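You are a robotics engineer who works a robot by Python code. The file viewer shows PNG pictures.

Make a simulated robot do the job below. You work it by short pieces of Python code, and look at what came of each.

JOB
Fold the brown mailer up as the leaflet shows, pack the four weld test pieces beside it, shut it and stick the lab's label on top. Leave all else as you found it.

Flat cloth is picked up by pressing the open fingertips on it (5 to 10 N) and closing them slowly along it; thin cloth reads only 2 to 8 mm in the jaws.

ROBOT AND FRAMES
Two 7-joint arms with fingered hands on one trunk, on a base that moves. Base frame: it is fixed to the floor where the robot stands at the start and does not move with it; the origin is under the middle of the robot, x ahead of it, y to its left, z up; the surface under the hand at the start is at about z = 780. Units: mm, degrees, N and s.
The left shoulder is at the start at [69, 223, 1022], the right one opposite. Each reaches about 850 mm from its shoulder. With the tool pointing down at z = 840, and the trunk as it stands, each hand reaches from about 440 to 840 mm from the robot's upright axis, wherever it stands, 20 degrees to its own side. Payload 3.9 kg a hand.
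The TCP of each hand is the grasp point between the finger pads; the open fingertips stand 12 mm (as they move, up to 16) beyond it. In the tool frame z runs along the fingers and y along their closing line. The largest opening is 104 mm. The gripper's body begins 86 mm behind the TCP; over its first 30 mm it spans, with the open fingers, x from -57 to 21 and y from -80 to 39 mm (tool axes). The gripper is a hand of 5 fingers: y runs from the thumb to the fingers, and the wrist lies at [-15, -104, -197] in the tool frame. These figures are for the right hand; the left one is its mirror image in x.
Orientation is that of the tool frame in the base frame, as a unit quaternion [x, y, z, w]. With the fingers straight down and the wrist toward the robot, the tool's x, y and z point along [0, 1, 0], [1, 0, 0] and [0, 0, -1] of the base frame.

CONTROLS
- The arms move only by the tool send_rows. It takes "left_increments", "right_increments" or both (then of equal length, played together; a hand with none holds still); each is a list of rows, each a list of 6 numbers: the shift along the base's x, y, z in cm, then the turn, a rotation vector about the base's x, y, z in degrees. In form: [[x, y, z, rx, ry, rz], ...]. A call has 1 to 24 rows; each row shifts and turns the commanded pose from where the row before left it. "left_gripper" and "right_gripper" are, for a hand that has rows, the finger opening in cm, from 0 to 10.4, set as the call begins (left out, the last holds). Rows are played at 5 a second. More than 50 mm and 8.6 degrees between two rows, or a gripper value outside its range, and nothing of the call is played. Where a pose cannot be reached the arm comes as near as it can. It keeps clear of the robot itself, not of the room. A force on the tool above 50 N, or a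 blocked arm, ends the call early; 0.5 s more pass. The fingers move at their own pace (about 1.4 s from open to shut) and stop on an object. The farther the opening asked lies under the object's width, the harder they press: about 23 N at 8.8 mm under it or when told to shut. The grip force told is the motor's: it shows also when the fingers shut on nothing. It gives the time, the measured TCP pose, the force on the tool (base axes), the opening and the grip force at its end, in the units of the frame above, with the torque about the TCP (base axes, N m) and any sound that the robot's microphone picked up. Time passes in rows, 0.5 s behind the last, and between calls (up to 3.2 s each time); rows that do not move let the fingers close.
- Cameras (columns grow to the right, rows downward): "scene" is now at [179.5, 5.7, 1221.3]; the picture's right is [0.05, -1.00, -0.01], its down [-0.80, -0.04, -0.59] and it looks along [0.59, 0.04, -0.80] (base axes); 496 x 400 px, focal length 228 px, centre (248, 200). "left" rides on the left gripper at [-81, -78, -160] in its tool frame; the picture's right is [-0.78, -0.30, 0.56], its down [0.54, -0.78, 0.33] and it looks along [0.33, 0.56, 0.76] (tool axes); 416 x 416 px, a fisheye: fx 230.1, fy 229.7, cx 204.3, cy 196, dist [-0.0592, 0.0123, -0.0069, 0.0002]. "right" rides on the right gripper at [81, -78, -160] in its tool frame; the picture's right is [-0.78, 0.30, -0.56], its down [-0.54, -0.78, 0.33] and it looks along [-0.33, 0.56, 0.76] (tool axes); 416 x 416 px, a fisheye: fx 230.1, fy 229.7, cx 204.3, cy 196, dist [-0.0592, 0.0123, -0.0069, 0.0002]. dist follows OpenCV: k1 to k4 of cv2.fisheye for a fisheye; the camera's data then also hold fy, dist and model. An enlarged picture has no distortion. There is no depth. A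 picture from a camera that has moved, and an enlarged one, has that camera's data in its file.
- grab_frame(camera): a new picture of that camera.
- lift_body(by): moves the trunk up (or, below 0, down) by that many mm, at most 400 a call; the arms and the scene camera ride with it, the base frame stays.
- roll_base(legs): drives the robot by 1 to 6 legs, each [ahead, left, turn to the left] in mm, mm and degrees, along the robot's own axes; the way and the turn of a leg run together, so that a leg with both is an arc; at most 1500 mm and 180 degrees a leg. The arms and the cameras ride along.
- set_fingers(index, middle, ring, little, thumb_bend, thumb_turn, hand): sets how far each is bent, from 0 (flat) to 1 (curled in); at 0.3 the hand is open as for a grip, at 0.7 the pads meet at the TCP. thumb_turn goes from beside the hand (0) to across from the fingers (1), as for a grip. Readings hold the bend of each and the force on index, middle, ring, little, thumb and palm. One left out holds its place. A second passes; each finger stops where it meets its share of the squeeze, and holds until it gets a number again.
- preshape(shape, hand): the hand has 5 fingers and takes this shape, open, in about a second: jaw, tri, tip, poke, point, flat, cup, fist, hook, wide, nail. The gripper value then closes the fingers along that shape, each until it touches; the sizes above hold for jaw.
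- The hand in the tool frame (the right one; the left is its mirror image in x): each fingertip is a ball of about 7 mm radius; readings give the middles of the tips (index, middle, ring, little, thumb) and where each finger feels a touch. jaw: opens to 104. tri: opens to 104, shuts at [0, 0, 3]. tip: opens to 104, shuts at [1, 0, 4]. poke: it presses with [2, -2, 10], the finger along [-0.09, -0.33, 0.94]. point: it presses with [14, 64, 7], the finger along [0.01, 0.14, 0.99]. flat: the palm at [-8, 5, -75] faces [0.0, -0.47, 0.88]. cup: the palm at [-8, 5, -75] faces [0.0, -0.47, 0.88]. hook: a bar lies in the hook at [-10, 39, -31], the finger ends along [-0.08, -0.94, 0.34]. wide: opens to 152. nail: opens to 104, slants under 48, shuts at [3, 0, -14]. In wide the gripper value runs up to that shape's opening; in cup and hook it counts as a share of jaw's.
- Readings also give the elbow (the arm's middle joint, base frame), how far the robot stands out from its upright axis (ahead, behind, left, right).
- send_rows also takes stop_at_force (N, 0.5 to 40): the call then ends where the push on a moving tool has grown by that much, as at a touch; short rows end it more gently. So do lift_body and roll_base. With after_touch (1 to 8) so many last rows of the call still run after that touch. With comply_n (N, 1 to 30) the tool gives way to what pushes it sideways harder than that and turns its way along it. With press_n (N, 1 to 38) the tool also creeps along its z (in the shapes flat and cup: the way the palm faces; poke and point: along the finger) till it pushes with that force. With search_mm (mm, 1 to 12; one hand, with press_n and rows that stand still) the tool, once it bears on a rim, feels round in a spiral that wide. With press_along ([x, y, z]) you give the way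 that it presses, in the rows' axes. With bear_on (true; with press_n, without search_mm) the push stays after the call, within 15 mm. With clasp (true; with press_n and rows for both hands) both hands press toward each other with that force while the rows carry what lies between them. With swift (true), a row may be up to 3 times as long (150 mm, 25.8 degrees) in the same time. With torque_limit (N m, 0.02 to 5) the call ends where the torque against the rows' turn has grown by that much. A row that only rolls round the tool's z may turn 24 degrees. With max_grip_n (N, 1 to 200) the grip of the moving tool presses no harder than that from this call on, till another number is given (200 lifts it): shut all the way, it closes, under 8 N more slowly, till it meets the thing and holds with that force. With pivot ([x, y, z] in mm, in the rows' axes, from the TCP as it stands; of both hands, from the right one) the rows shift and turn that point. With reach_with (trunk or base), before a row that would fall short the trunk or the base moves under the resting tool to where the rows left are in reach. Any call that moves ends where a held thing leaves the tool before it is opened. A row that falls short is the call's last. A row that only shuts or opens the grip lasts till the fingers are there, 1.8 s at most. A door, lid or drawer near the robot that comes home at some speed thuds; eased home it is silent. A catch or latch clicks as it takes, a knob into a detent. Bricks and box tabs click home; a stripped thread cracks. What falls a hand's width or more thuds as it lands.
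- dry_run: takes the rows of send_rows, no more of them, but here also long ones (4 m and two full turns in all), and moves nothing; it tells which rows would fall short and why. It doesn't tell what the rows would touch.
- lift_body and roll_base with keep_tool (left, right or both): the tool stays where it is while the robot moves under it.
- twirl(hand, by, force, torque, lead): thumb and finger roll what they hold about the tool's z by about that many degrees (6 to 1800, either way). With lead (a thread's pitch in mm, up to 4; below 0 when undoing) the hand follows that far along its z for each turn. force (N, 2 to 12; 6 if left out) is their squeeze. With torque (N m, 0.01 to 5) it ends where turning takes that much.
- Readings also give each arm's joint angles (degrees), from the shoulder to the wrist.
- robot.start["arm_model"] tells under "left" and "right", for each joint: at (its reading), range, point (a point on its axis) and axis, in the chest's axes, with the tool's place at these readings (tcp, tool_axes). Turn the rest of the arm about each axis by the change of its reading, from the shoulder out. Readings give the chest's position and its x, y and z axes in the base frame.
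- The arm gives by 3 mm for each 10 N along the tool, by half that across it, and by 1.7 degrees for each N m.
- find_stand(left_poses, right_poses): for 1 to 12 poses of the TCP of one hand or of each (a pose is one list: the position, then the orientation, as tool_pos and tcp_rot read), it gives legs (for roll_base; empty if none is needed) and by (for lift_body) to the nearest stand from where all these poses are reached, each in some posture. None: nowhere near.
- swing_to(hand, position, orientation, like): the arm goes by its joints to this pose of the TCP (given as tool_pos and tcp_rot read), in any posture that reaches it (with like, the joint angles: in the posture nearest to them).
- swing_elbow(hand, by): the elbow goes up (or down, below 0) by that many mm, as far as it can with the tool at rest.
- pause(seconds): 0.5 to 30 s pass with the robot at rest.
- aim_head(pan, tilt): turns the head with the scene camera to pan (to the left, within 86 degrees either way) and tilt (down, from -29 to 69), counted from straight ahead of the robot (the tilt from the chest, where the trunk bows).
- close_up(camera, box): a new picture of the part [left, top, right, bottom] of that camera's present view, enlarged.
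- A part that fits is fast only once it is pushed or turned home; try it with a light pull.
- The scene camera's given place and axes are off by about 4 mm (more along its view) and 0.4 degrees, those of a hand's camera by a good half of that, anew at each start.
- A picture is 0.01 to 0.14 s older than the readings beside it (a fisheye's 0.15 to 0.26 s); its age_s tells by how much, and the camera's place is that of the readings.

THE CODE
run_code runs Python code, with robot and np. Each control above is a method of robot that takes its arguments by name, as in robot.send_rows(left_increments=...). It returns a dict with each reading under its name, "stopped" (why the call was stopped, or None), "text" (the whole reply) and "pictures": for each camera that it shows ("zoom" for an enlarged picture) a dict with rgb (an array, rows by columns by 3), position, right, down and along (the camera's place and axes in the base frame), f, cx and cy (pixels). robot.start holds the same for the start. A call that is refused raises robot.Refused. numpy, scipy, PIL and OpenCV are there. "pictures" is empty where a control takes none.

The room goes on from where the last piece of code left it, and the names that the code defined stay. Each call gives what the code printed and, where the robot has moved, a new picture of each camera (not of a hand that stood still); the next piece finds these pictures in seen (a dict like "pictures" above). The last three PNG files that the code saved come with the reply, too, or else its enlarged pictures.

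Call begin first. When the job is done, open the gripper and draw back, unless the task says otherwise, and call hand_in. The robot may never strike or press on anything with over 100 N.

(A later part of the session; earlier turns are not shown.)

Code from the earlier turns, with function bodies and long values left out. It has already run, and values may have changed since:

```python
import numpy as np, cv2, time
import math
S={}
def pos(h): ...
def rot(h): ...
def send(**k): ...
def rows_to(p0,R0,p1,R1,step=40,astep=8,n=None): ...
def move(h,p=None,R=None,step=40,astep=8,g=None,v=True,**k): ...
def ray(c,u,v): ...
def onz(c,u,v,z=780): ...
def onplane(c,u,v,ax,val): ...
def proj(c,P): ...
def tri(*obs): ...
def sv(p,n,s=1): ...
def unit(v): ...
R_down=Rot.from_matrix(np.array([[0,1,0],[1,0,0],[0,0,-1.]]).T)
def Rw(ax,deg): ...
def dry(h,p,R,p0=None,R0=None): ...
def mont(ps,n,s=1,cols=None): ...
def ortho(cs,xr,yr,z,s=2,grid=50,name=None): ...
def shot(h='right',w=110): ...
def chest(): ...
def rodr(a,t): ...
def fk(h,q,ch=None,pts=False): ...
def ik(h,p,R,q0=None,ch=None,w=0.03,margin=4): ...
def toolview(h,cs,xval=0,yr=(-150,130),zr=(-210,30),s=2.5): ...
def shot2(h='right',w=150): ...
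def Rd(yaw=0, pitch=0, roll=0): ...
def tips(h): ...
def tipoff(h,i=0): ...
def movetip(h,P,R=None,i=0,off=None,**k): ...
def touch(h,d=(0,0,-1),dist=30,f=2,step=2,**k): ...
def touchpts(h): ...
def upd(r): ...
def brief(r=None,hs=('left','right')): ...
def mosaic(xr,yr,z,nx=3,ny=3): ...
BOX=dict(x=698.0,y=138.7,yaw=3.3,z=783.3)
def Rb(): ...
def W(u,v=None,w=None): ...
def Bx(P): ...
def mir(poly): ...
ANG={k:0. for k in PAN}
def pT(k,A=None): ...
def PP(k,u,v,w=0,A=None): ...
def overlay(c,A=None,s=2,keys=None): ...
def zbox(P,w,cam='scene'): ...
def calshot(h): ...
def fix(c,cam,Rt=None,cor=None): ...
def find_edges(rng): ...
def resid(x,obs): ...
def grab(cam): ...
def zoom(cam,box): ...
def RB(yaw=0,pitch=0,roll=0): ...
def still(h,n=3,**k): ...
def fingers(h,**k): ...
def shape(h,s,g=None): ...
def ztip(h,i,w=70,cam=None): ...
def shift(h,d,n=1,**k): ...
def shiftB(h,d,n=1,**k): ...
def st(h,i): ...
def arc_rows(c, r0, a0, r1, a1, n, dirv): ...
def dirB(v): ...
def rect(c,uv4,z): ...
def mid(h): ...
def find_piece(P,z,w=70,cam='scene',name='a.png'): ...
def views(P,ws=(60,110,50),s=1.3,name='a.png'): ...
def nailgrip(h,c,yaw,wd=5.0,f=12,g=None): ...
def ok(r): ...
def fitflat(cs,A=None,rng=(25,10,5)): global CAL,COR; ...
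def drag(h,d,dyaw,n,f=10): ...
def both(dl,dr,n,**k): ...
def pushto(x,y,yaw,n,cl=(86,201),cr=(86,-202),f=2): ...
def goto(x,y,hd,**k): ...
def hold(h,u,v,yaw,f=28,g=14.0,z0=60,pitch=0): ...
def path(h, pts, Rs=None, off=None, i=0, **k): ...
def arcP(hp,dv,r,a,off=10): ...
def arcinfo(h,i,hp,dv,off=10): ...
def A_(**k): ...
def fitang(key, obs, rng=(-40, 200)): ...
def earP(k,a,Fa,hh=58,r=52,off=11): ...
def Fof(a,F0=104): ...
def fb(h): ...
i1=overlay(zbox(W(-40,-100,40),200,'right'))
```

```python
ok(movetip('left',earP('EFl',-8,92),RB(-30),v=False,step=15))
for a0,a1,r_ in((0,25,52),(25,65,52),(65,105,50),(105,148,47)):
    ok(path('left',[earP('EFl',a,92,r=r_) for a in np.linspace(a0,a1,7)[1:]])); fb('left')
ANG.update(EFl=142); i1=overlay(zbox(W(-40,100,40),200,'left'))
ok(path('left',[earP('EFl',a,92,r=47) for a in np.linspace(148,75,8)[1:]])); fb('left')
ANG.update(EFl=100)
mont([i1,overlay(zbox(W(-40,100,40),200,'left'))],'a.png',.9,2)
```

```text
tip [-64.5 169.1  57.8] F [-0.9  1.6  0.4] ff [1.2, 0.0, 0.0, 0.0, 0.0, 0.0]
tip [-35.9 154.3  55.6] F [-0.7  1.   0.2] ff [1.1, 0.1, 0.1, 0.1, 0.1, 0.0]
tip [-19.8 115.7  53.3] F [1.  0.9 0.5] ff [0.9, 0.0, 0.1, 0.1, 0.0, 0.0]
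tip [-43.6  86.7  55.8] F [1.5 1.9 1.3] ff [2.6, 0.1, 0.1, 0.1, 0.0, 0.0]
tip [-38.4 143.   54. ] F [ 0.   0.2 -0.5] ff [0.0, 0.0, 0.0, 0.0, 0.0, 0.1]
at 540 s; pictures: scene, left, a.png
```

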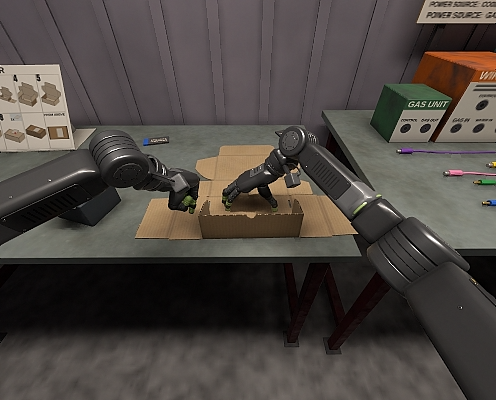

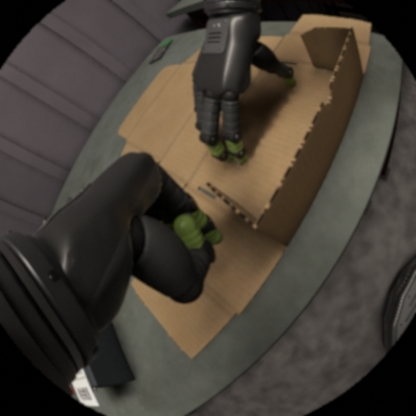

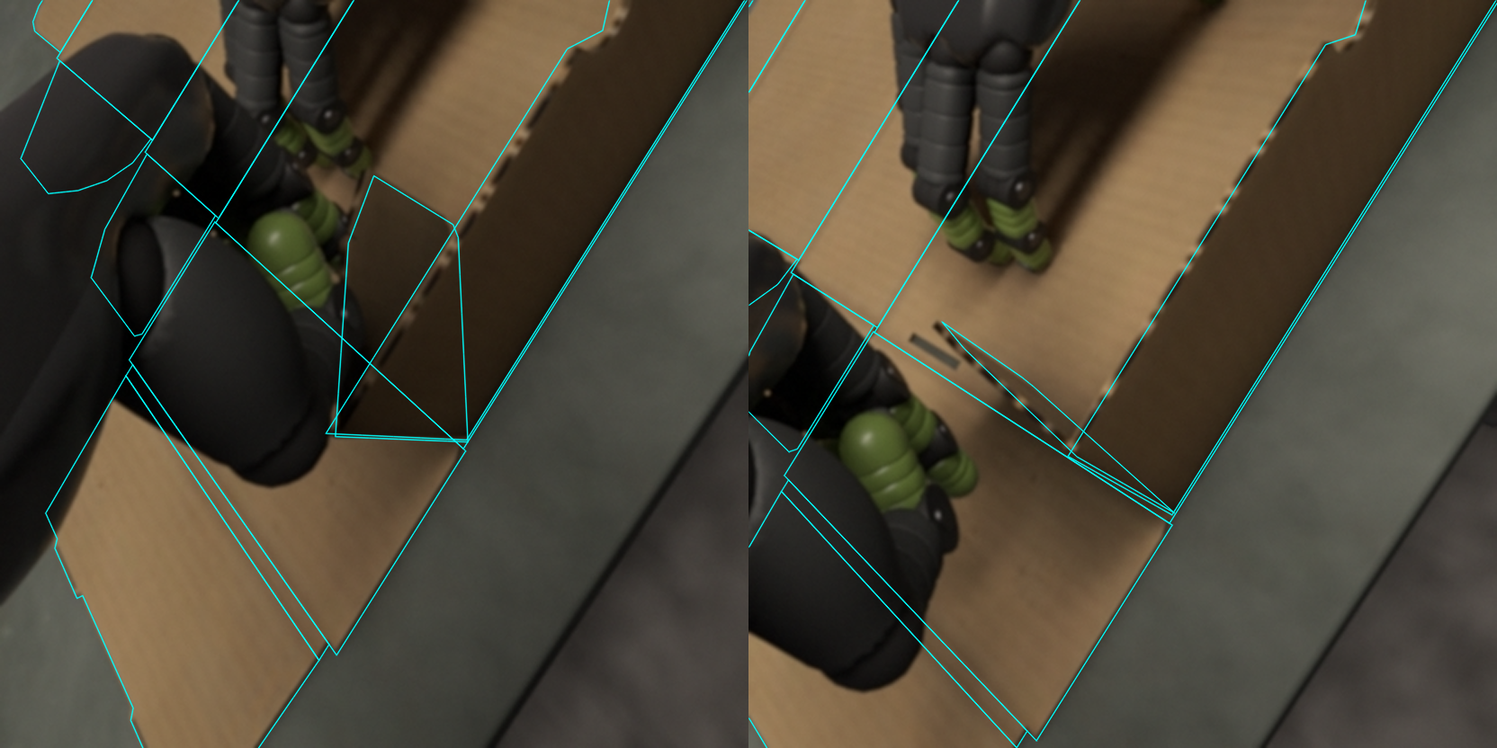

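```python
shiftB('left',[0,10,80],3); shift('right',[0,0,125],5)
shape('right','nail',4.5); print(S['right_fingertips'])
def chest_at(u,v,dz=0):
    x0,y0,h0=S['robot x, y, heading']; cp,cR=chest(); P=W(u,v,0); Rq=Rw([0,0,1],BOX['yaw']-h0)
    return Rq.apply(cp-[x0,y0,0])+[P[0],P[1],dz], Rq.as_matrix()@cR
print('robot in box frame',Bx([*S['robot x, y, heading'][:2],0]).round())
for ub,vb in((-420,0),(-380,0),(-380,80),(-340,60),(-420,100)):
    ch=chest_at(ub,vb); R=RB(0,-15)
    print(ub,vb,ik('right',W(400,-40,6)-R.apply(tipoff('right',0)),R,[80,30,-60,60,50,-70,40],ch), ik('right',W(280,-40,245)-R.apply(tipoff('right',0)),R,[80,30,-60,60,50,-70,40],ch),ik('left',W(15,0,0),RB(-90),[90,30,-70,90,100,-70,-40],ch))
upd(robot.aim_head(pan=-10,tilt=60)); sv(grab('scene'),'a.png',2); c=grab('scene'); upd(robot.aim_head(pan=0,tilt=30));
```

```text
[[0.7, 28.5, -12.6], [-9.5, -4.0, -46.6], [-25.1, -7.1, -54.4], [-35.5, -8.3, -62.2], [1.6, -29.8, -14.8]]
robot in box frame [-628.   20. -783.]
-420 0 (array([ 97.5, -11.1, -60.9,   7.3,  52.3, -63.1,  19.5]), 50.4) (array([114.8,  -2.9, -57.9,  32.2,  57.4, -98.7,  29.9]), 0.0) (array([ 83.3,  33. , -75.2, 108.3,  88.4, -63.7, -19.6]), 0.0)
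-380 0 (array([ 97.7, -11.9, -60. ,   7.4,  51.5, -66.9,  19.9]), 18.7) (array([ 111. ,    4.8,  -58.3,   53.4,   60.6, -105.5,   40.9]), 0.0) (array([ 81.6,  35. , -75. , 116.9,  84.1, -63.8, -12.5]), 0.0)
-380 80 (array([ 97.8,  -5. , -58.3,   7.6,  53.1, -67.9,  12.3]), 5.8) (array([ 109.2,   15.8,  -57.3,   61.1,   62.9, -106.9,   37.1]), 0.0) (array([ 82.7,  20.7, -76.9, 109.4,  78.2, -64.5,  -5.3]), 0.0)
-340 60 (array([ 90.4,   7.6, -63.1,  42.3,  52.5, -78.9,  30.3]), 0.0) (array([ 107.9,   17.8,  -57. ,   72.9,   65.9, -110.9,   46.1]), 0.0) (array([ 79.9,  24.5, -75.7, 119.4,  74.3, -66.6,   0.6]), 0.0)
-420 100 (array([ 97.7,  -2.9, -58.7,   7.3,  54.1, -64.1,  10.3]), 36.2) (array([ 111.7,   11.8,  -57.5,   45.3,   60. , -101.7,   26.9]), 0.0) (array([ 85.1,  16.4, -77.8,  98.6,  82.3, -63. , -11.8]), 0.0)
at 548 s; pictures: scene, right, left, a.png
```

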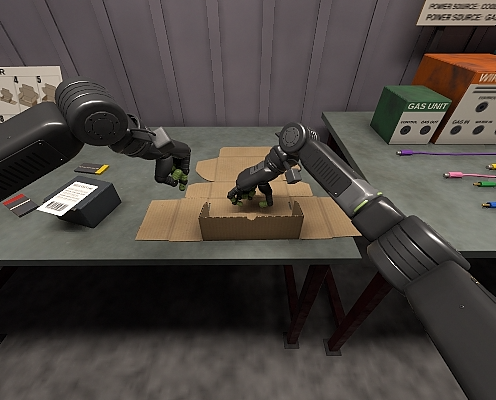

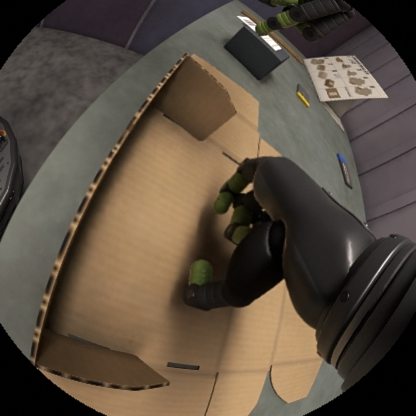

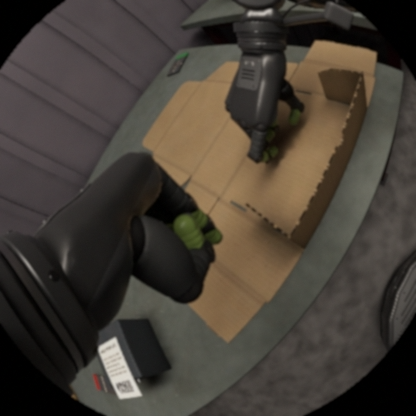

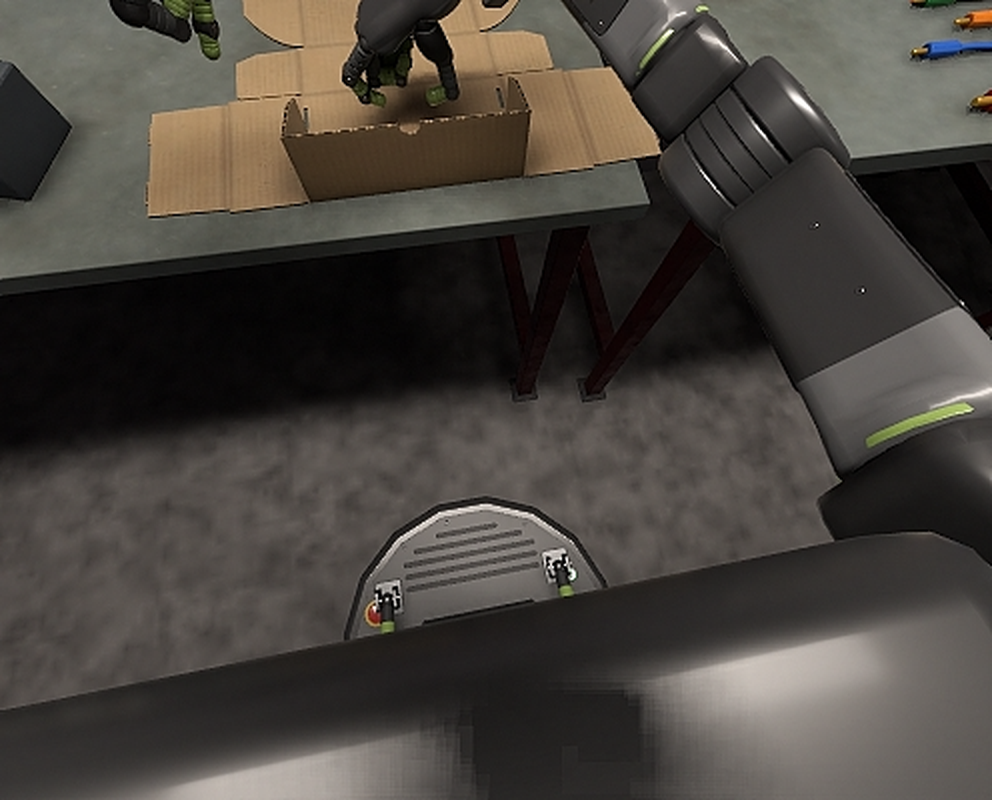

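```python
move('right',W(-60,-200,180),RB(85),v=False)
R=Rw([0,0,1],BOX['yaw'])*Rw([0,1,0],35)*Rw([0,0,1],95)*R_down
print(ik('right',W(-170,-200,170),R))
move('right',W(-170,-200,170),R)
c=grab('right')
def vplane(c,v0,ur,zr,s=1,grid=50):
    us=np.arange(*ur,1/s); zs=np.arange(zr[1],zr[0],-1/s); Zz,U=np.meshgrid(zs,us,indexing='ij')
    P=W(np.c_[U.ravel(),np.full(U.size,v0),Zz.ravel()-BOX['z']]); uv=proj(c,P).astype(np.float32)
    out=cv2.remap(np.array(c['rgb']).astype(np.uint8),uv[:,0].reshape(U.shape),uv[:,1].reshape(U.shape),cv2.INTER_CUBIC)
    out=np.clip(out.astype(float)**0.6*255**0.4,0,255).astype(np.uint8); o2=out.copy()
    for z in range(int(math.ceil(zr[0]/grid))*grid,zr[1],grid):
        i=int((zr[1]-z)*s); cv2.line(o2,(0,i),(out.shape[1],i),(0,255,255),1); cv2.putText(out,str(z),(0,i),0,.35,(255,255,0),1)
    for u in range(int(math.ceil(ur[0]/grid))*grid,ur[1],grid):
        j=int((u-ur[0])*s); cv2.line(o2,(j,0),(j,out.shape[0]),(0,255,255),1); cv2.putText(out,str(u),(j,10),0,.35,(255,255,0),1)
    return cv2.addWeighted(out,.8,o2,.2,0)
print(Bx(c['position']))
mont([vplane(c,20,(-900,0),(0,1200),.8),cv2.resize(np.array(c['rgb']).astype(np.uint8),None,fx=2,fy=2)],'a.png')
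```

```text
(array([  99.2,   41.4,  -70.1,   69.3,  135.7, -111. ,  -38.6]), 0.0)
right pos [ 430.8 -201.   953.2] tip [ 430.  -172.3  965.2] F [0.2, -0.4, 0.5] gap 44.1 ff [0.1, 0.0, 0.1, 0.1, 0.0, 0.1] J [97, 41, -65, 70, 133, -112, -36] touch None
[-140.04827315 -277.272449    341.82988628]
at 552 s; pictures: scene, right, a.png
```

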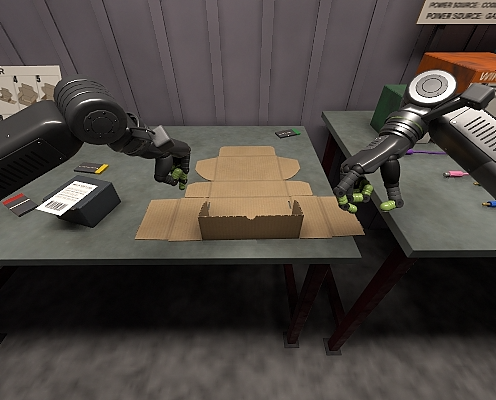

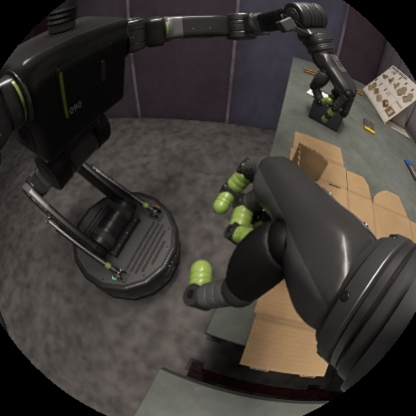

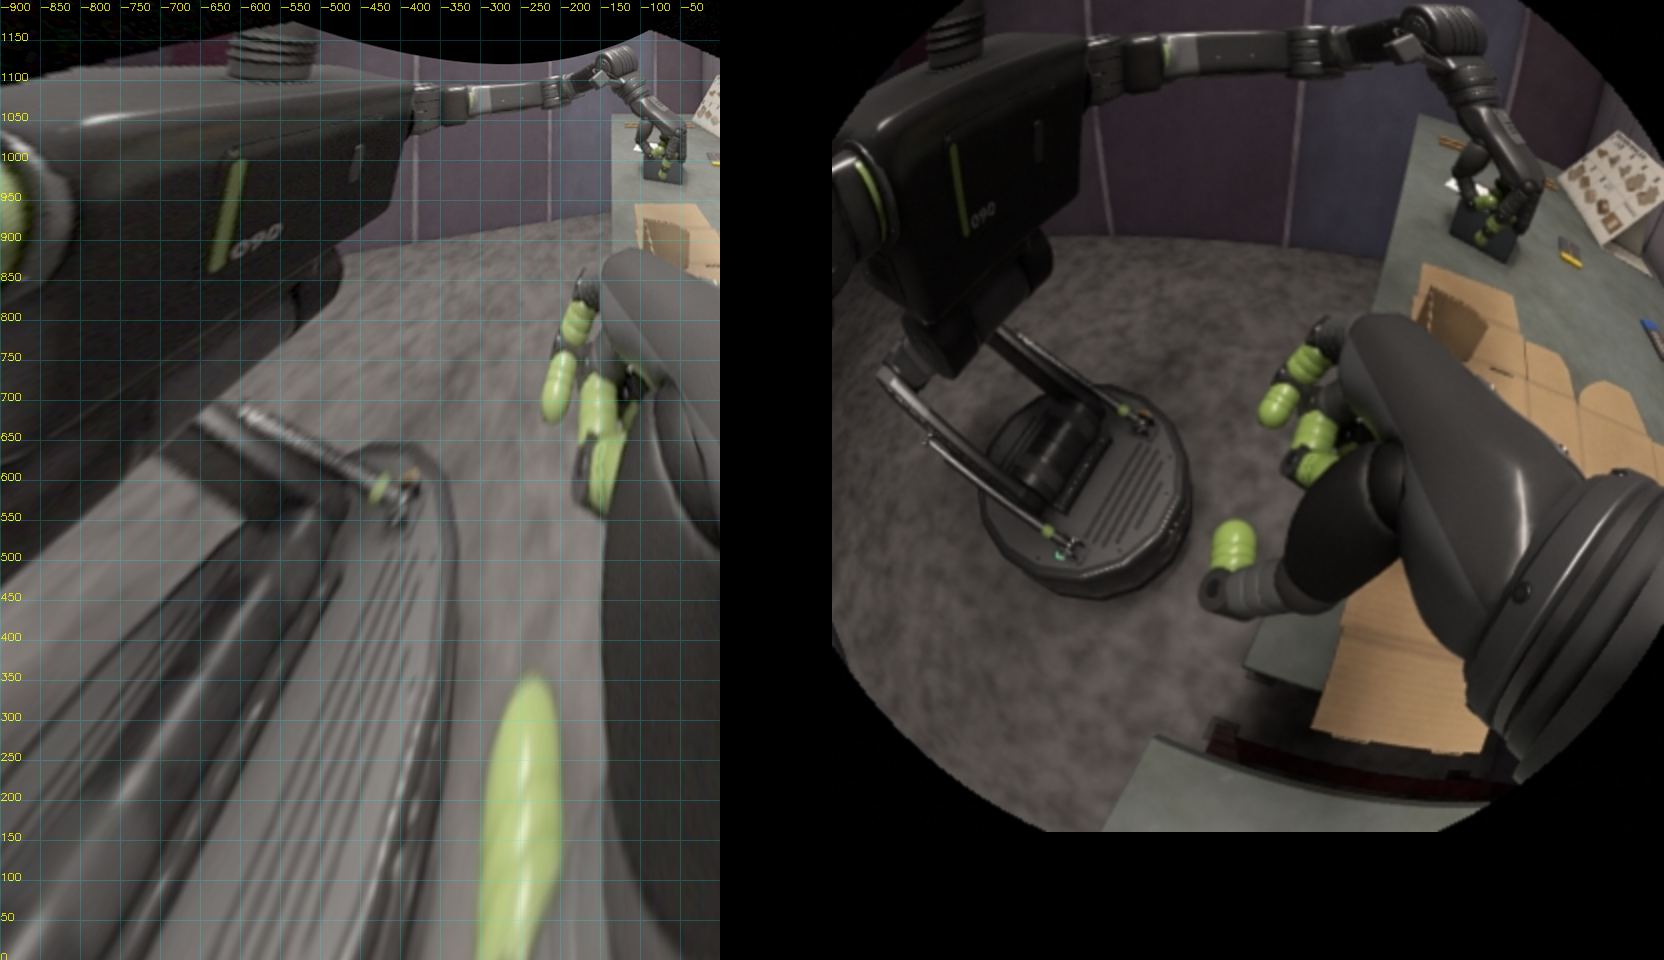

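```python
move('right',W(-130,-260,180),RB(40),v=False)
shiftB('left',[-40,40,20],3)
def gotoB(u,v,hd=0,**k):
    P=W(u,v,0); return goto(P[0],P[1],BOX['yaw']+hd,**k)
gotoB(-340,60)
upd(robot.aim_head(pan=-8,tilt=40))
fitflat(mosaic((500,1000),(-280,330),783.3,2,2)[1:],A=[3,4,6,7,8,9,10,5],rng=(8,5))
shape('left','wide',11.5)
hold('left',18,0,-88,f=24,z0=140)
fingers('right',thumb_turn=0.6,thumb_bend=0.3); print(S['right_fingertips'])
movetip('right',W(300,-120,140),RB(10,-5),v=False)
movetip('right',W(404,-20,30),RB(0,-15))
mont([overlay(zbox(W(200,0,0),220)),overlay(grab('right'))],'a.png')
```

```text
base [206.6, 13.0, 10.3]
102 0.28 {'x': 562.0088515343475, 'y': 24.17330417702302, 'yaw': 10.83767015015257, 'z': 783.3}
left pos [575.8  22.7 788.3] tip [583.1 -37.6 788.9] F [-1.8, 2.9, 23.9] gap 118.2 ff [3.1, 9.5, 0.0, 0.1, 11.2, 0.0] J [86, 26, -81, 120, 75, -62, 5] touch [array([581.5, -41.3, 782.9]), array([599.4, -41.5, 782.9]), None, None, array([557.7,  90.2, 781.7])]
[[0.7, 28.5, -12.6], [-9.5, -4.0, -46.6], [-25.1, -7.1, -54.4], [-35.5, -8.3, -62.2], [39.0, -60.6, -4.3]]
right pos [934.2  70.  812.8] tip [964.3  76.5 817.4] F [-0.6, 0.6, -0.4] gap 90.0 ff [0.1, 0.0, 0.0, 0.0, 0.0, 0.0] J [100, 2, -78, 30, 68, -75, 28] touch None
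at 576 s; pictures: scene, right, left, a.png
```

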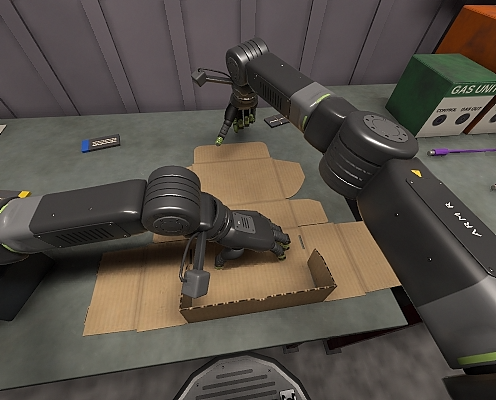

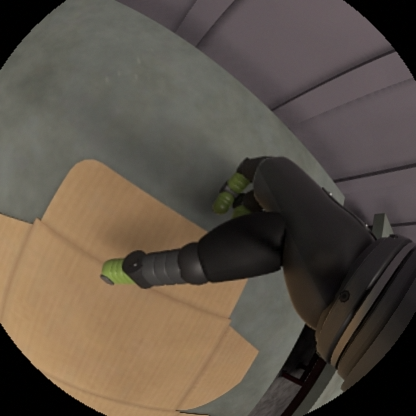

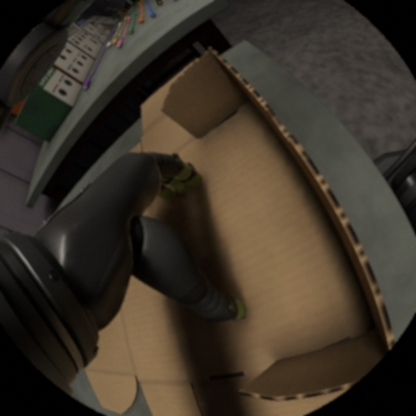

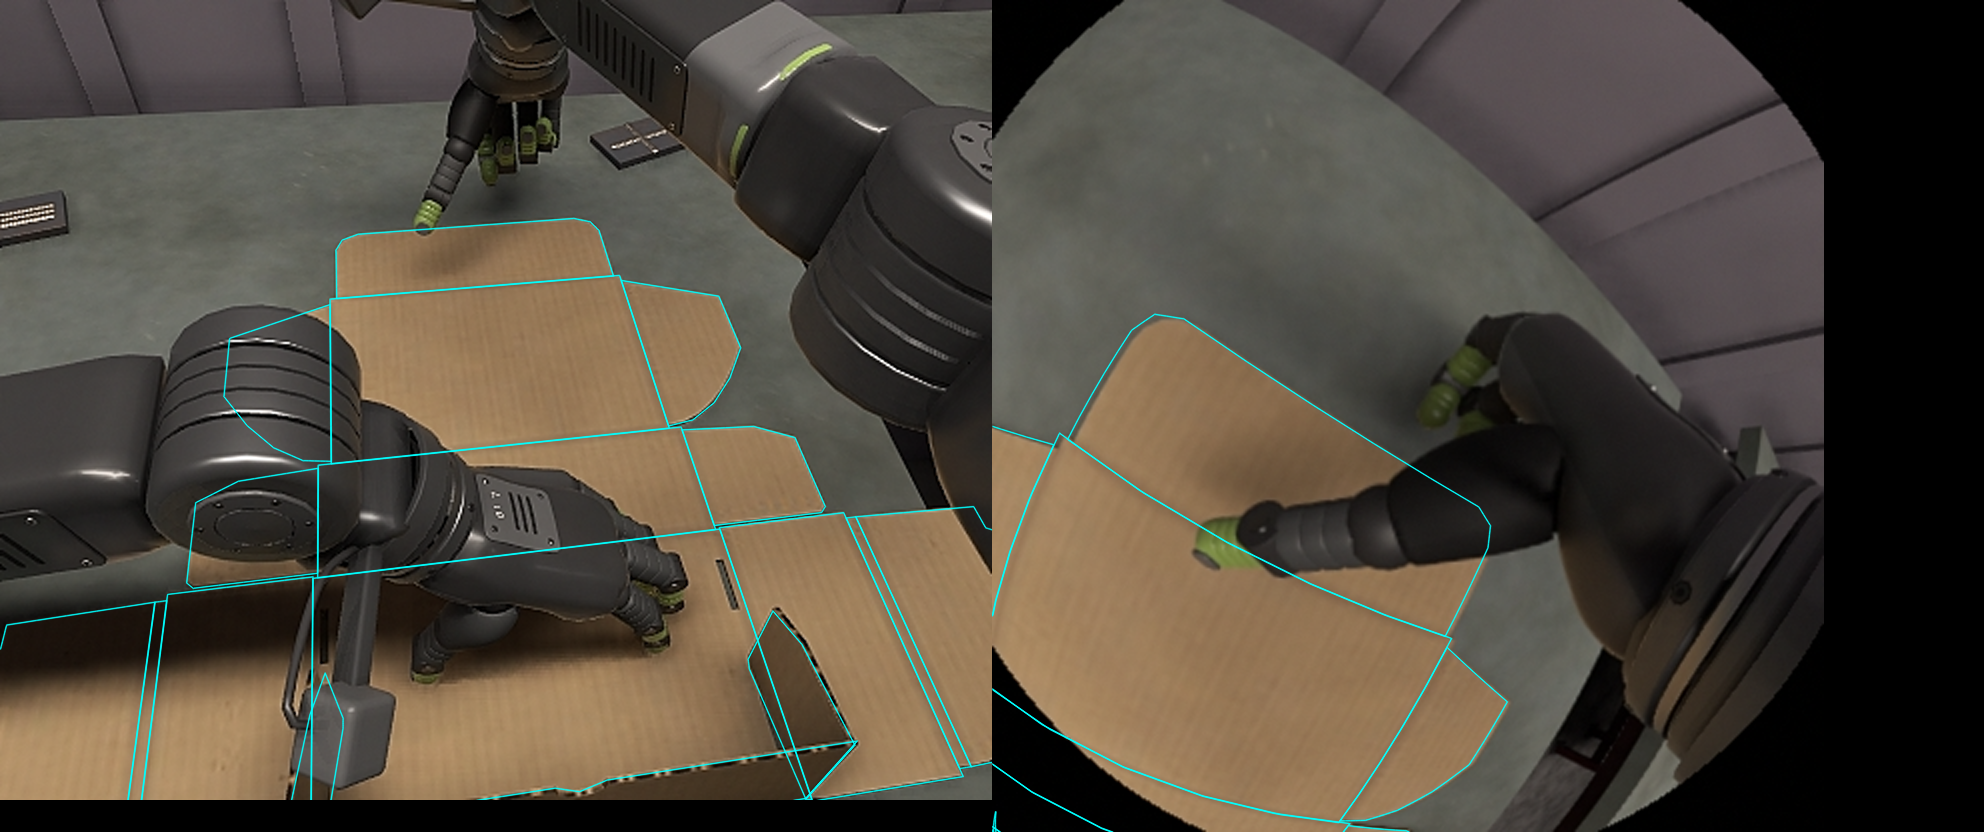

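```python
shift('right',[0,0,40],2)
for b in (0.0,0.0,0.2,0.4,0.5,0.6,0.65,0.7,0.75,0.8,0.9):
    fingers('right',middle=b,ring=b); print(b,S['right_bend'][:3],S['right_fingertips'][:3])
```

```text
0.0 [0.6, 0.77, 0.8] [[1.6, 30.6, -12.6], [-10.7, 8.4, -22.6], [-26.4, 3.4, -31.3]]
0.0 [0.62, 0.45, 0.53] [[2.1, 29.3, -13.0], [-10.5, 43.4, -3.7], [-28.4, 34.5, -11.0]]
0.2 [0.62, 0.26, 0.36] [[0.2, 29.0, -13.6], [-12.1, 65.0, 0.8], [-28.3, 53.3, -4.5]]
0.4 [0.62, 0.39, 0.4] [[1.8, 28.9, -13.0], [-12.0, 46.9, 4.3], [-28.1, 46.0, -0.7]]
0.5 [0.62, 0.49, 0.5] [[1.8, 28.9, -13.0], [-10.8, 33.9, 3.7], [-27.7, 34.3, 0.7]]
0.6 [0.63, 0.59, 0.6] [[1.8, 28.9, -13.0], [-11.9, 21.0, 3.8], [-27.9, 19.6, 0.9]]
0.65 [0.62, 0.65, 0.64] [[1.8, 28.9, -13.0], [-10.6, 14.0, 4.7], [-28.0, 14.2, 1.2]]
0.7 [0.62, 0.7, 0.7] [[0.8, 29.1, -13.2], [-10.5, 6.9, 3.4], [-27.7, 7.0, 0.7]]
0.75 [0.62, 0.75, 0.75] [[0.8, 29.1, -13.2], [-9.7, -3.4, -5.4], [-26.0, -3.4, -8.2]]
0.8 [0.62, 0.8, 0.8] [[0.8, 29.1, -13.2], [-9.7, -10.5, -15.2], [-24.5, -12.4, -20.2]]
0.9 [0.62, 0.89, 0.89] [[0.8, 29.1, -13.2], [-8.9, -15.2, -35.3], [-24.1, -17.9, -40.9]]
at 592 s; pictures: scene, right
```

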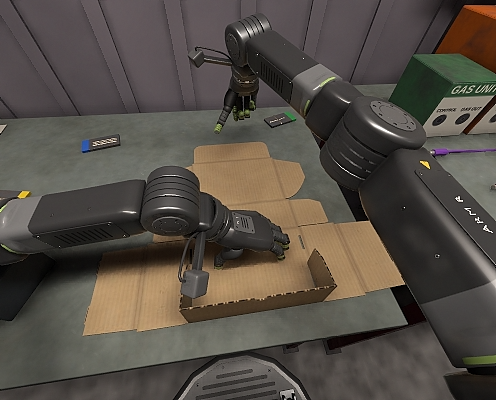

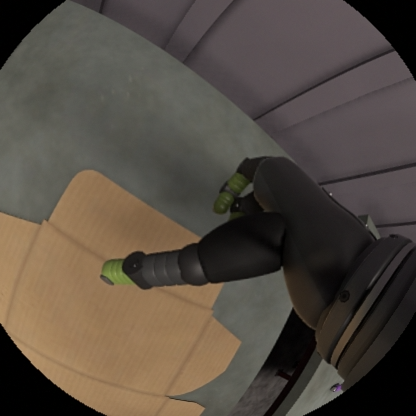

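```python
print(Bx(onz(c_prev:=grab('scene'),0,0,0))[:0])
shift('left',[0,0,125],5)
move('right',W(200,-250,150),RB(45),v=False)
shape('right','nail',4.5); fingers('right',index=1.0); fingers('right',index=1.0)
shape('left','jaw',1.0); fingers('left',index=.76,middle=.76,ring=.76,little=.76,thumb_turn=0.0,thumb_bend=0.1); fingers('left',thumb_turn=0.0,thumb_bend=0.1); print(S['left_fingertips'])
for ub,vb in((-340,-20),(-340,-60),(-320,-20)):
    ch=chest_at(ub,vb); R=RB(0,0); o=tipoff('left',1)
    print(ub,vb,ik('left',W(410,-40,6)-R.apply(o),R,[80,30,-60,60,50,-70,40],ch), ik('left',W(280,-40,235)-R.apply(o),R,[80,30,-60,60,50,-70,40],ch),ik('right',W(50,-280,-14)-RB(80,25).apply(tipoff('right',4)),RB(80,25),[90,30,-70,90,100,-70,-40],ch))
c=grab('scene'); cr=grab('right')
mont([ortho(c,(400,1200),(-700,100),780.5,1,50),ortho(cr,(400,1200),(-700,100),780.5,1,50)],'a.png')
```

```text
[]
[[-4.1, -6.3, -6.7], [10.7, -3.8, -7.6], [26.4, -5.1, -10.6], [37.6, -2.8, -19.4], [-75.2, -68.5, -32.7]]
-340 -20 (array([ 93.8, -14.4, -66.9,  18.3,  42.7, -59.1,  37.1]), 0.1) (array([ 107.4,    2.5,  -61.6,   69.1,   50.7, -100. ,   55. ]), 0.0) (array([ 65.6,  82.3, -73.3, 113.3, 143.6, -45.9, -84.7]), 0.0)
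-340 -60 (array([ 90.9,  -4.1, -67.1,  34. ,  41.7, -63.7,  39.7]), 0.0) (array([ 106.3,    8.7,  -60.7,   74.7,   52.1, -100.8,   53.9]), 0.0) (array([ 62.1,  78.1, -68.8, 117.3, 135.6, -41.1, -75.6]), 0.0)
-320 -20 (array([ 90.3,  -6.8, -68.4,  37.1,  39.6, -66.5,  45.2]), 0.0) (array([ 106.9,    3.8,  -61.4,   74.7,   51.4, -102.8,   58.2]), 0.0) (array([ 68.8,  85.5, -78.5, 117. , 145.3, -44.1, -87. ]), 0.0)
at 608 s; pictures: scene, right, left, a.png
```

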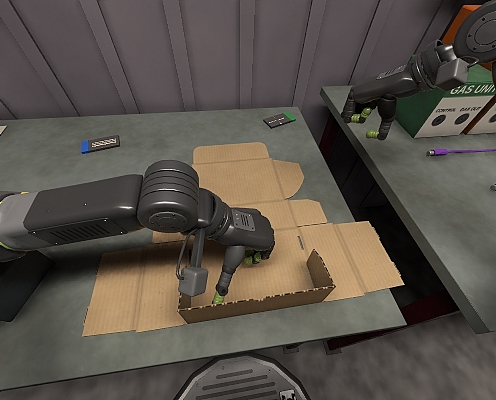

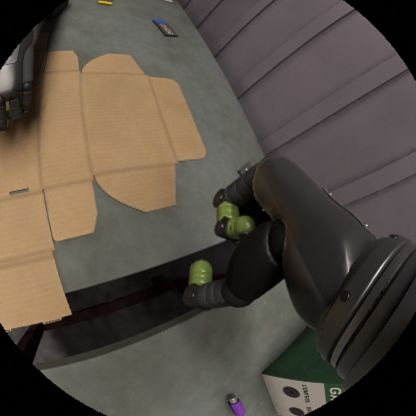

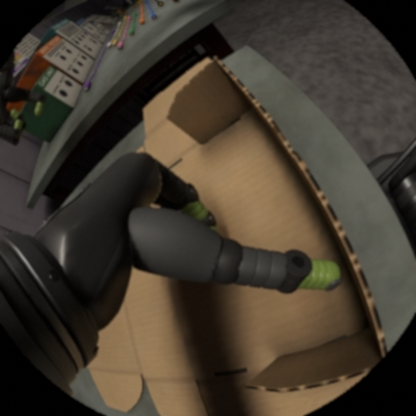

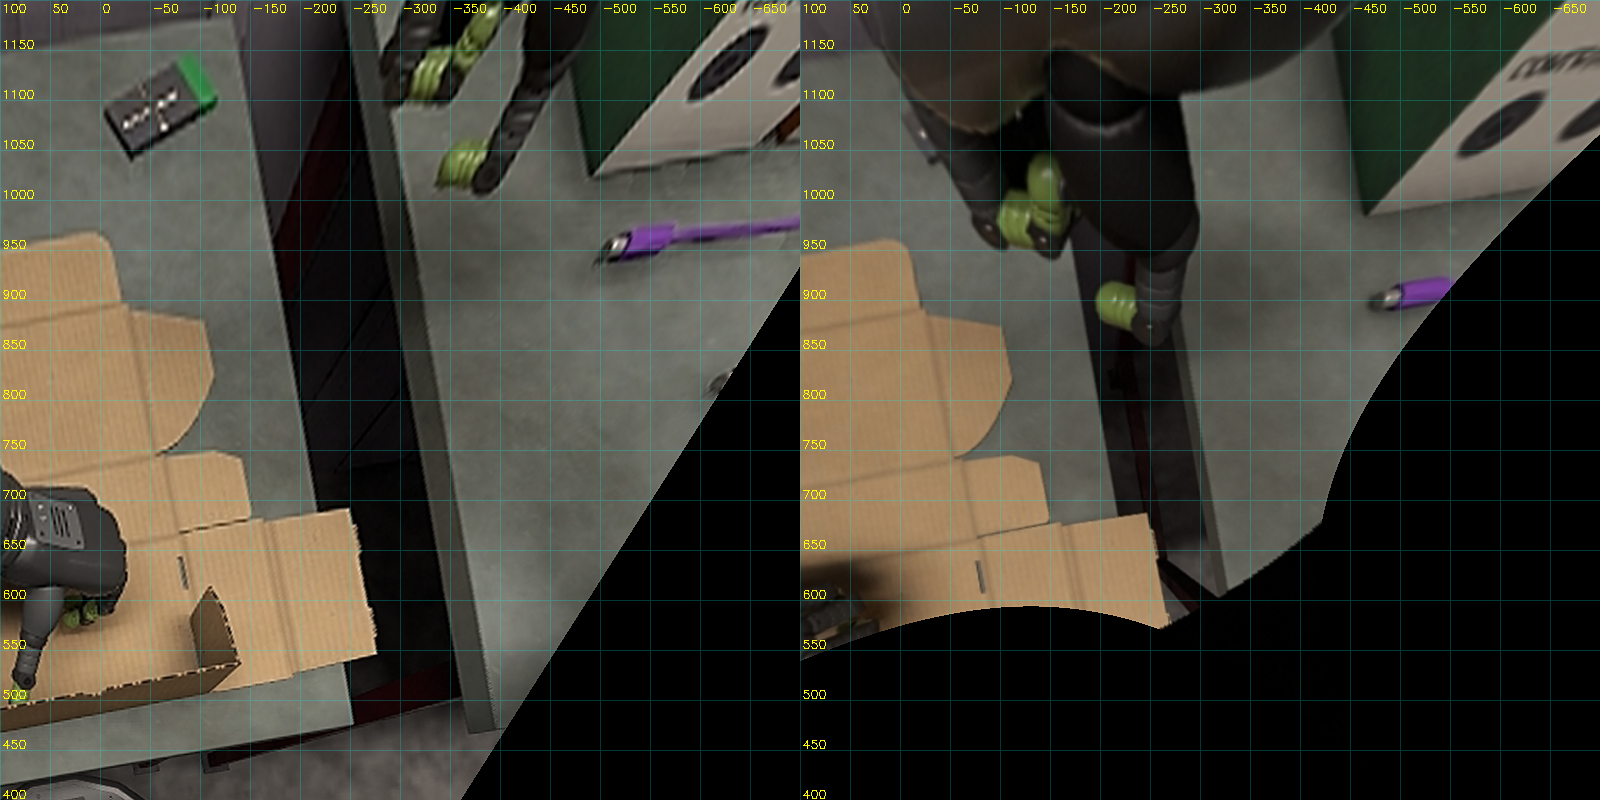

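```python
print(Bx(tri((c,*proj(c,[1025,-492,780.5])[0]),(cr,*proj(cr,[985,-467,780.5])[0]))[0]))
for zz in (810,820,830):
    print(zz,Bx(onz(c,*proj(c,[700,-355,780.5])[0],zz)).round(),Bx(onz(cr,*proj(cr,[700,-307,780.5])[0],zz)).round())
shift('left',[0,0,30],2)
move('right',W(100,-230,170),RB(60),v=False)
gotoB(-335,10,-12)
R=RB(0,0); o=tipoff('left',1)
print(ik('left',W(410,-40,6)-R.apply(o),R,[80,30,-60,60,50,-70,40]),ik('right',W(50,-280,-14)-RB(70,20).apply(tipoff('right',4)),RB(70,20)))
```

```text
[ 263.72292367 -480.63300646   76.        ]
810 [  49. -369.   27.] [  75. -341.   27.]
820 [  43. -359.   37.] [  75. -337.   37.]
830 [  38. -349.   47.] [  76. -334.   47.]
base [231.2, -22.7, -1.0]
(array([ 87.8,   8.8, -66.8,  50.3,  37.5, -72.5,  51.9]), 0.0) (array([ 57.4,  65.3, -55.1, 109.6, 118.3, -51.9, -60.1]), 0.0)
at 613 s; pictures: scene, right, left
```

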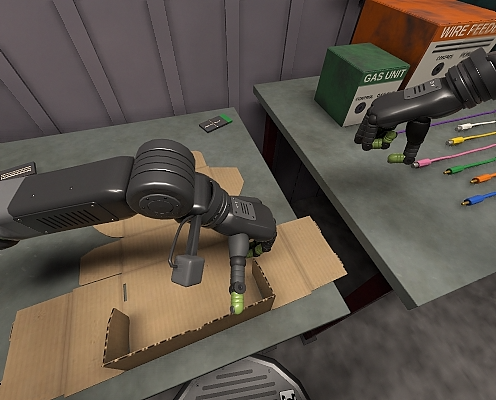

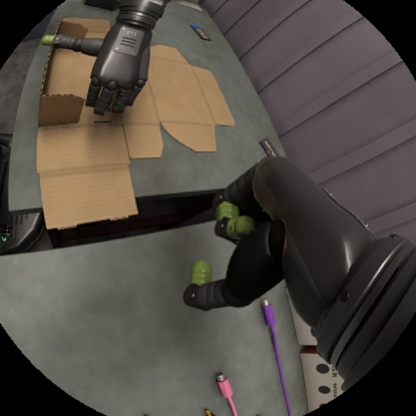

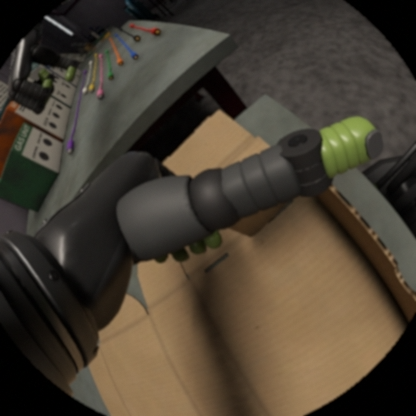

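```python
move('right',W(60,-230,190),RB(45),v=False)
shape('right','poke'); shape('left','poke')
move('left',W(40,130,170),RB(-55),v=False)
gotoB(-470,20,0)
upd(robot.aim_head(pan=0,tilt=40))
movetip('left',W(94,215,110),RB(-45),v=False); movetip('right',W(94,-215,110),RB(45),v=False)
fitflat(mosaic((500,1000),(-280,330),783.3,2,2)[1:],A=[3,4,6,7,8,9,10,5],rng=(8,5))
c=grab('scene')
TAB=dict(p=np.array([476,-254.]),n=np.array([np.cos(np.radians(9.9)),np.sin(np.radians(9.9))]))
def depth(P): return (np.array(P)[:2]-TAB['p'])@TAB['n']
print(depth(W(0,0,0)), S['right_elbow'], S['left_elbow'])
sv({'rgb':overlay(c)},'a.png')
```

```text
base [98.9, -45.7, 10.2]
116 0.31 {'x': 555.3423871447283, 'y': 21.714957534683148, 'yaw': 11.683775637300357, 'z': 783.3}
125.56435011816814 [450.5, -471.0, 987.4] [285.3, 469.8, 994.1]
at 627 s; pictures: scene, right, left, a.png
```

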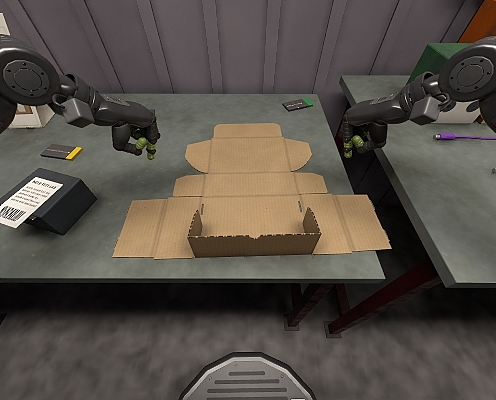

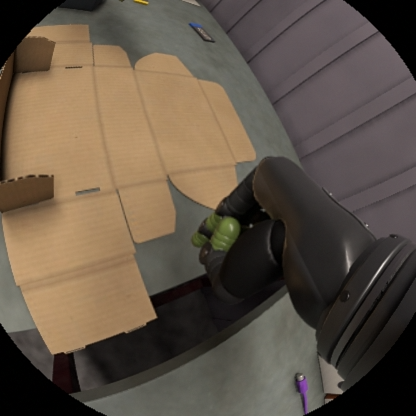

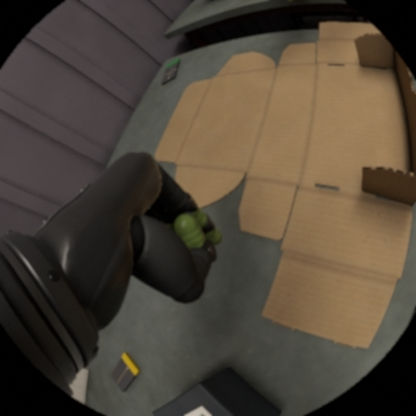

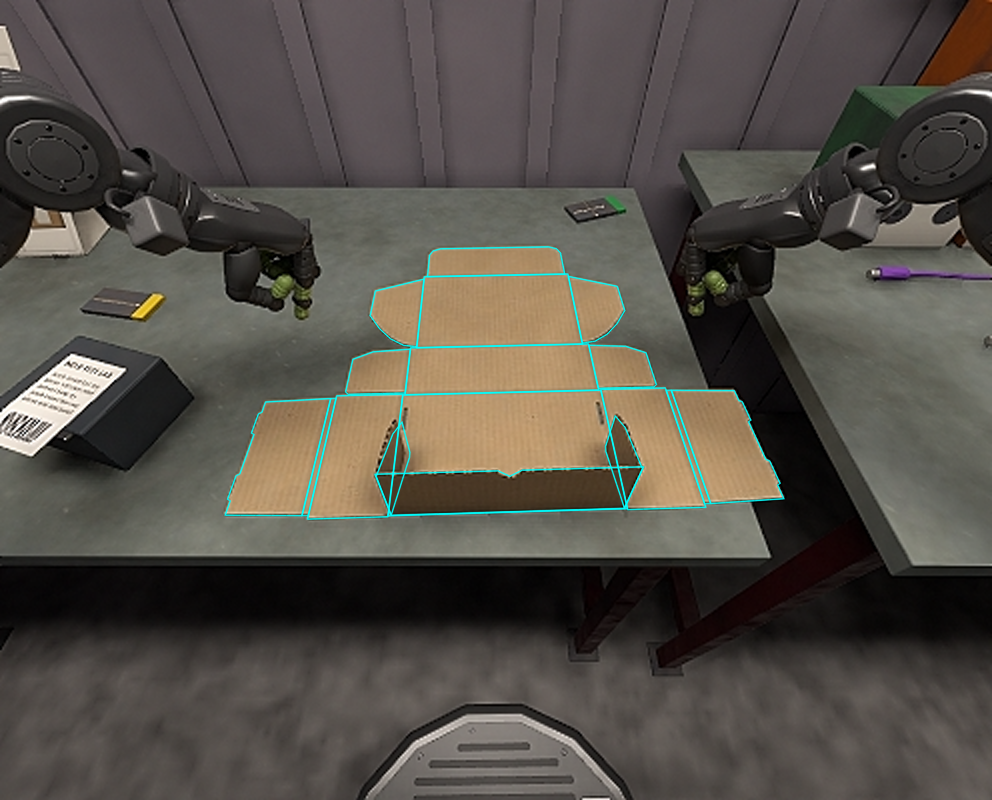

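```python
print(onz(c,384.5,279,780.5))
for h,s in(('left',1),('right',-1)):
    movetip(h,W(94,s*209,14),RB(-45*s),v=False,step=25); touch(h,dist=16,f=2,step=1); st(h,0)
pushto(BOX['x'],BOX['y'],BOX['yaw'],3,(86,202),(86,-202),f=7)
pushto(464,45.5,9.9,14,(86,203),(86,-202),f=7)
both([*Rb().apply([6,6,0])[:2],3],[*Rb().apply([6,-6,0])[:2],3],2)
both([0,0,130],[0,0,130],5)
fitflat(mosaic((420,900),(-280,330),783.3,2,2)[1:],A=[4,6,7,8,9,10,5],rng=(10,5)); print(depth(W(0,0,0)))
sv({'rgb':overlay(grab('scene'))},'a.png')
```

```text
[ 474.30734055 -252.05043345  780.5       ]
tip [ 96.1 207.7   5.1] F [ 0.1 -0.6  0.7] ff [0.9, 0.0, 0.0, 0.0, 0.0, 0.1] touch rel [-0.8 -3.  -8.4]
tip [  92.6 -207.1    5.2] F [-0.5 -0.8  2. ] ff [2.2, 0.0, 0.1, 0.1, 0.1, 0.0] touch rel [-0.6  4.5 -8.7]
left pos [599.8 240.4 790.4] tip [599.8 238.6 787.2] F [2.5, 0.9, 9.7] gap 0.0 ff [8.8, 0.0, 0.0, 0.1, 0.0, 0.1] J [80, 55, -67, 105, 77, -60, 3] touch [array([599.5, 234.2, 779.2]), None, None, None, None]
right pos [ 684.8 -160.6  791.7] tip [ 684.  -158.1  788.6] F [2.2, 1.2, 7.4] gap 0.0 ff [8.0, 0.0, 0.0, 0.0, 0.0, 0.1] J [77, 56, -63, 101, 81, -61, -6] touch [array([ 682.4, -154.8,  780.9]), None, None, None, None]
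left pos [514.9 259.2 790.1] tip [514.3 257.1 787.2] F [0.9, -0.8, 2.2] gap 0.0 ff [2.8, 0.1, 0.1, 0.0, 0.0, 0.0] J [74, 70, -65, 121, 78, -57, 6] touch [array([514.6, 253.1, 779.5]), None, None, None, None]
right pos [ 583.1 -143.7  786.8] tip [ 574.9 -149.6  788.2] F [1.7, -0.3, 6.8] gap 0.0 ff [6.9, 0.0, 0.0, 0.0, 0.0, 0.1] J [72, 64, -63, 124, 72, -60, 12] touch [array([ 573.9, -148.8,  781.9]), None, None, None, None]
98 0.27 {'x': 466.3081203891867, 'y': 35.55617598470551, 'yaw': 8.549591791534677, 'z': 783.3}
40.2355718248153
at 644 s; pictures: scene, right, left, a.png
```

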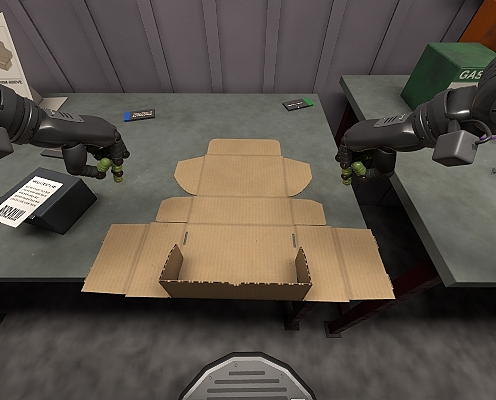

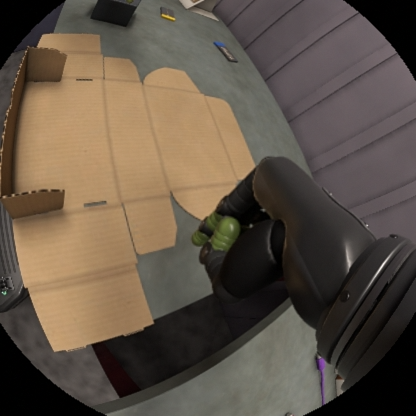

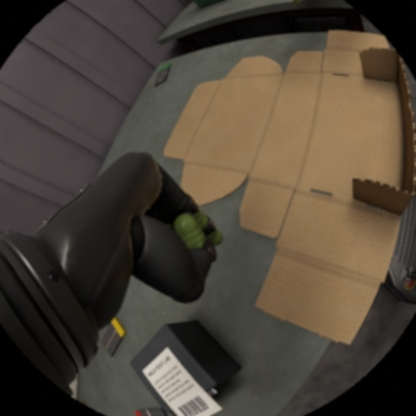

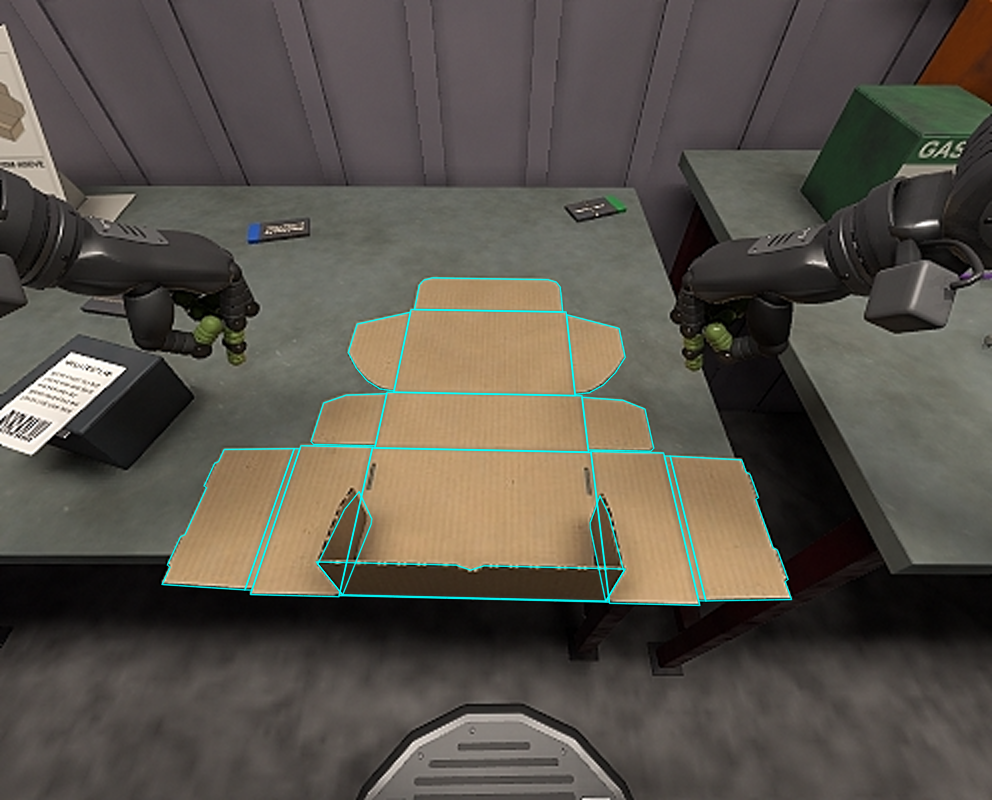

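```python
shape('right','jaw',1.0)
fingers('right',index=.76,middle=.76,ring=.76,little=.76,thumb_turn=0.0,thumb_bend=0.1); fingers('right',thumb_turn=0.0,thumb_bend=0.1); print(S['right_fingertips'])
R=RB(0,0); o=tipoff('right',1)
print(ik('right',W(405,-30,6)-R.apply(o),R),ik('left',W(-70,185,6),RB(-90)))
movetip('left',W(-70,185,110),RB(-85))
ok(movetip('left',W(-70,185,16),RB(-85),step=25))
movetip('right',W(300,-80,120),RB(10,0),i=1,v=False)
ok(movetip('right',W(408,-30,25),RB(0,0),i=1,step=25))
r=touch('right',dist=25,f=2,step=1.5); brief(r,('right',)); shift('right',[0,0,1.5]); print(Bx(tips('right')).round())
```

```text
[[5.0, -5.6, -4.6], [-9.8, -3.9, -7.1], [-25.9, -4.6, -11.0], [-36.9, -2.7, -20.2], [81.7, -65.4, -36.1]]
(array([ 96.6, -13.9, -79.3,   7.5,  60.1, -52.1,  29.7]), 11.0) (array([ 69.8,  79.1, -64.4, 134.8, 106.5, -61.4, -43.9]), 0.0)
left pos [370.7 207.4 897.1] tip [367.4 207.6 893.8] F [0.2, 0.5, -0.7] gap 0.0 ff [0.0, 0.0, 0.1, 0.0, 0.1, 0.0] J [82, 78, -52, 136, 119, -74, -30] touch None
left pos [373.7 209.4 802.9] tip [370.4 209.6 799.6] F [0.1, -0.1, -1.4] gap 0.0 ff [0.0, 0.1, 0.0, 0.0, 0.0, 0.0] J [72, 80, -63, 137, 106, -61, -37] touch None
  | right hand out of reach, approached as far as the arm can: row 7 (row 7: the arm is stretched; short by 17.0 mm and 1.0 degrees)
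right pos [867.7  67.3 810.7] tip [861.4  71.3 815.3] F [0.2, -0.4, 0.1] gap 122.3 ff [0.2, 0.0, 0.0, 0.0, 0.1, 0.1] J [99, -11, -76, 13, 58, -57, 30] touch None
right pos [866.1  70.3 783.3] tip [859.7  74.3 787.9] F [0.7, -0.3, -0.7] gap 122.4 ff [0.1, 0.0, 0.0, 0.0, 0.1, 0.1] J [97, -13, -76, 9, 58, -54, 28] touch None
[[395. -21.   8.]
 [397. -36.  10.]
 [397. -53.  14.]
 [401. -67.  23.]
 [356.  82.  91.]]
at 662 s; pictures: scene, right, left
```

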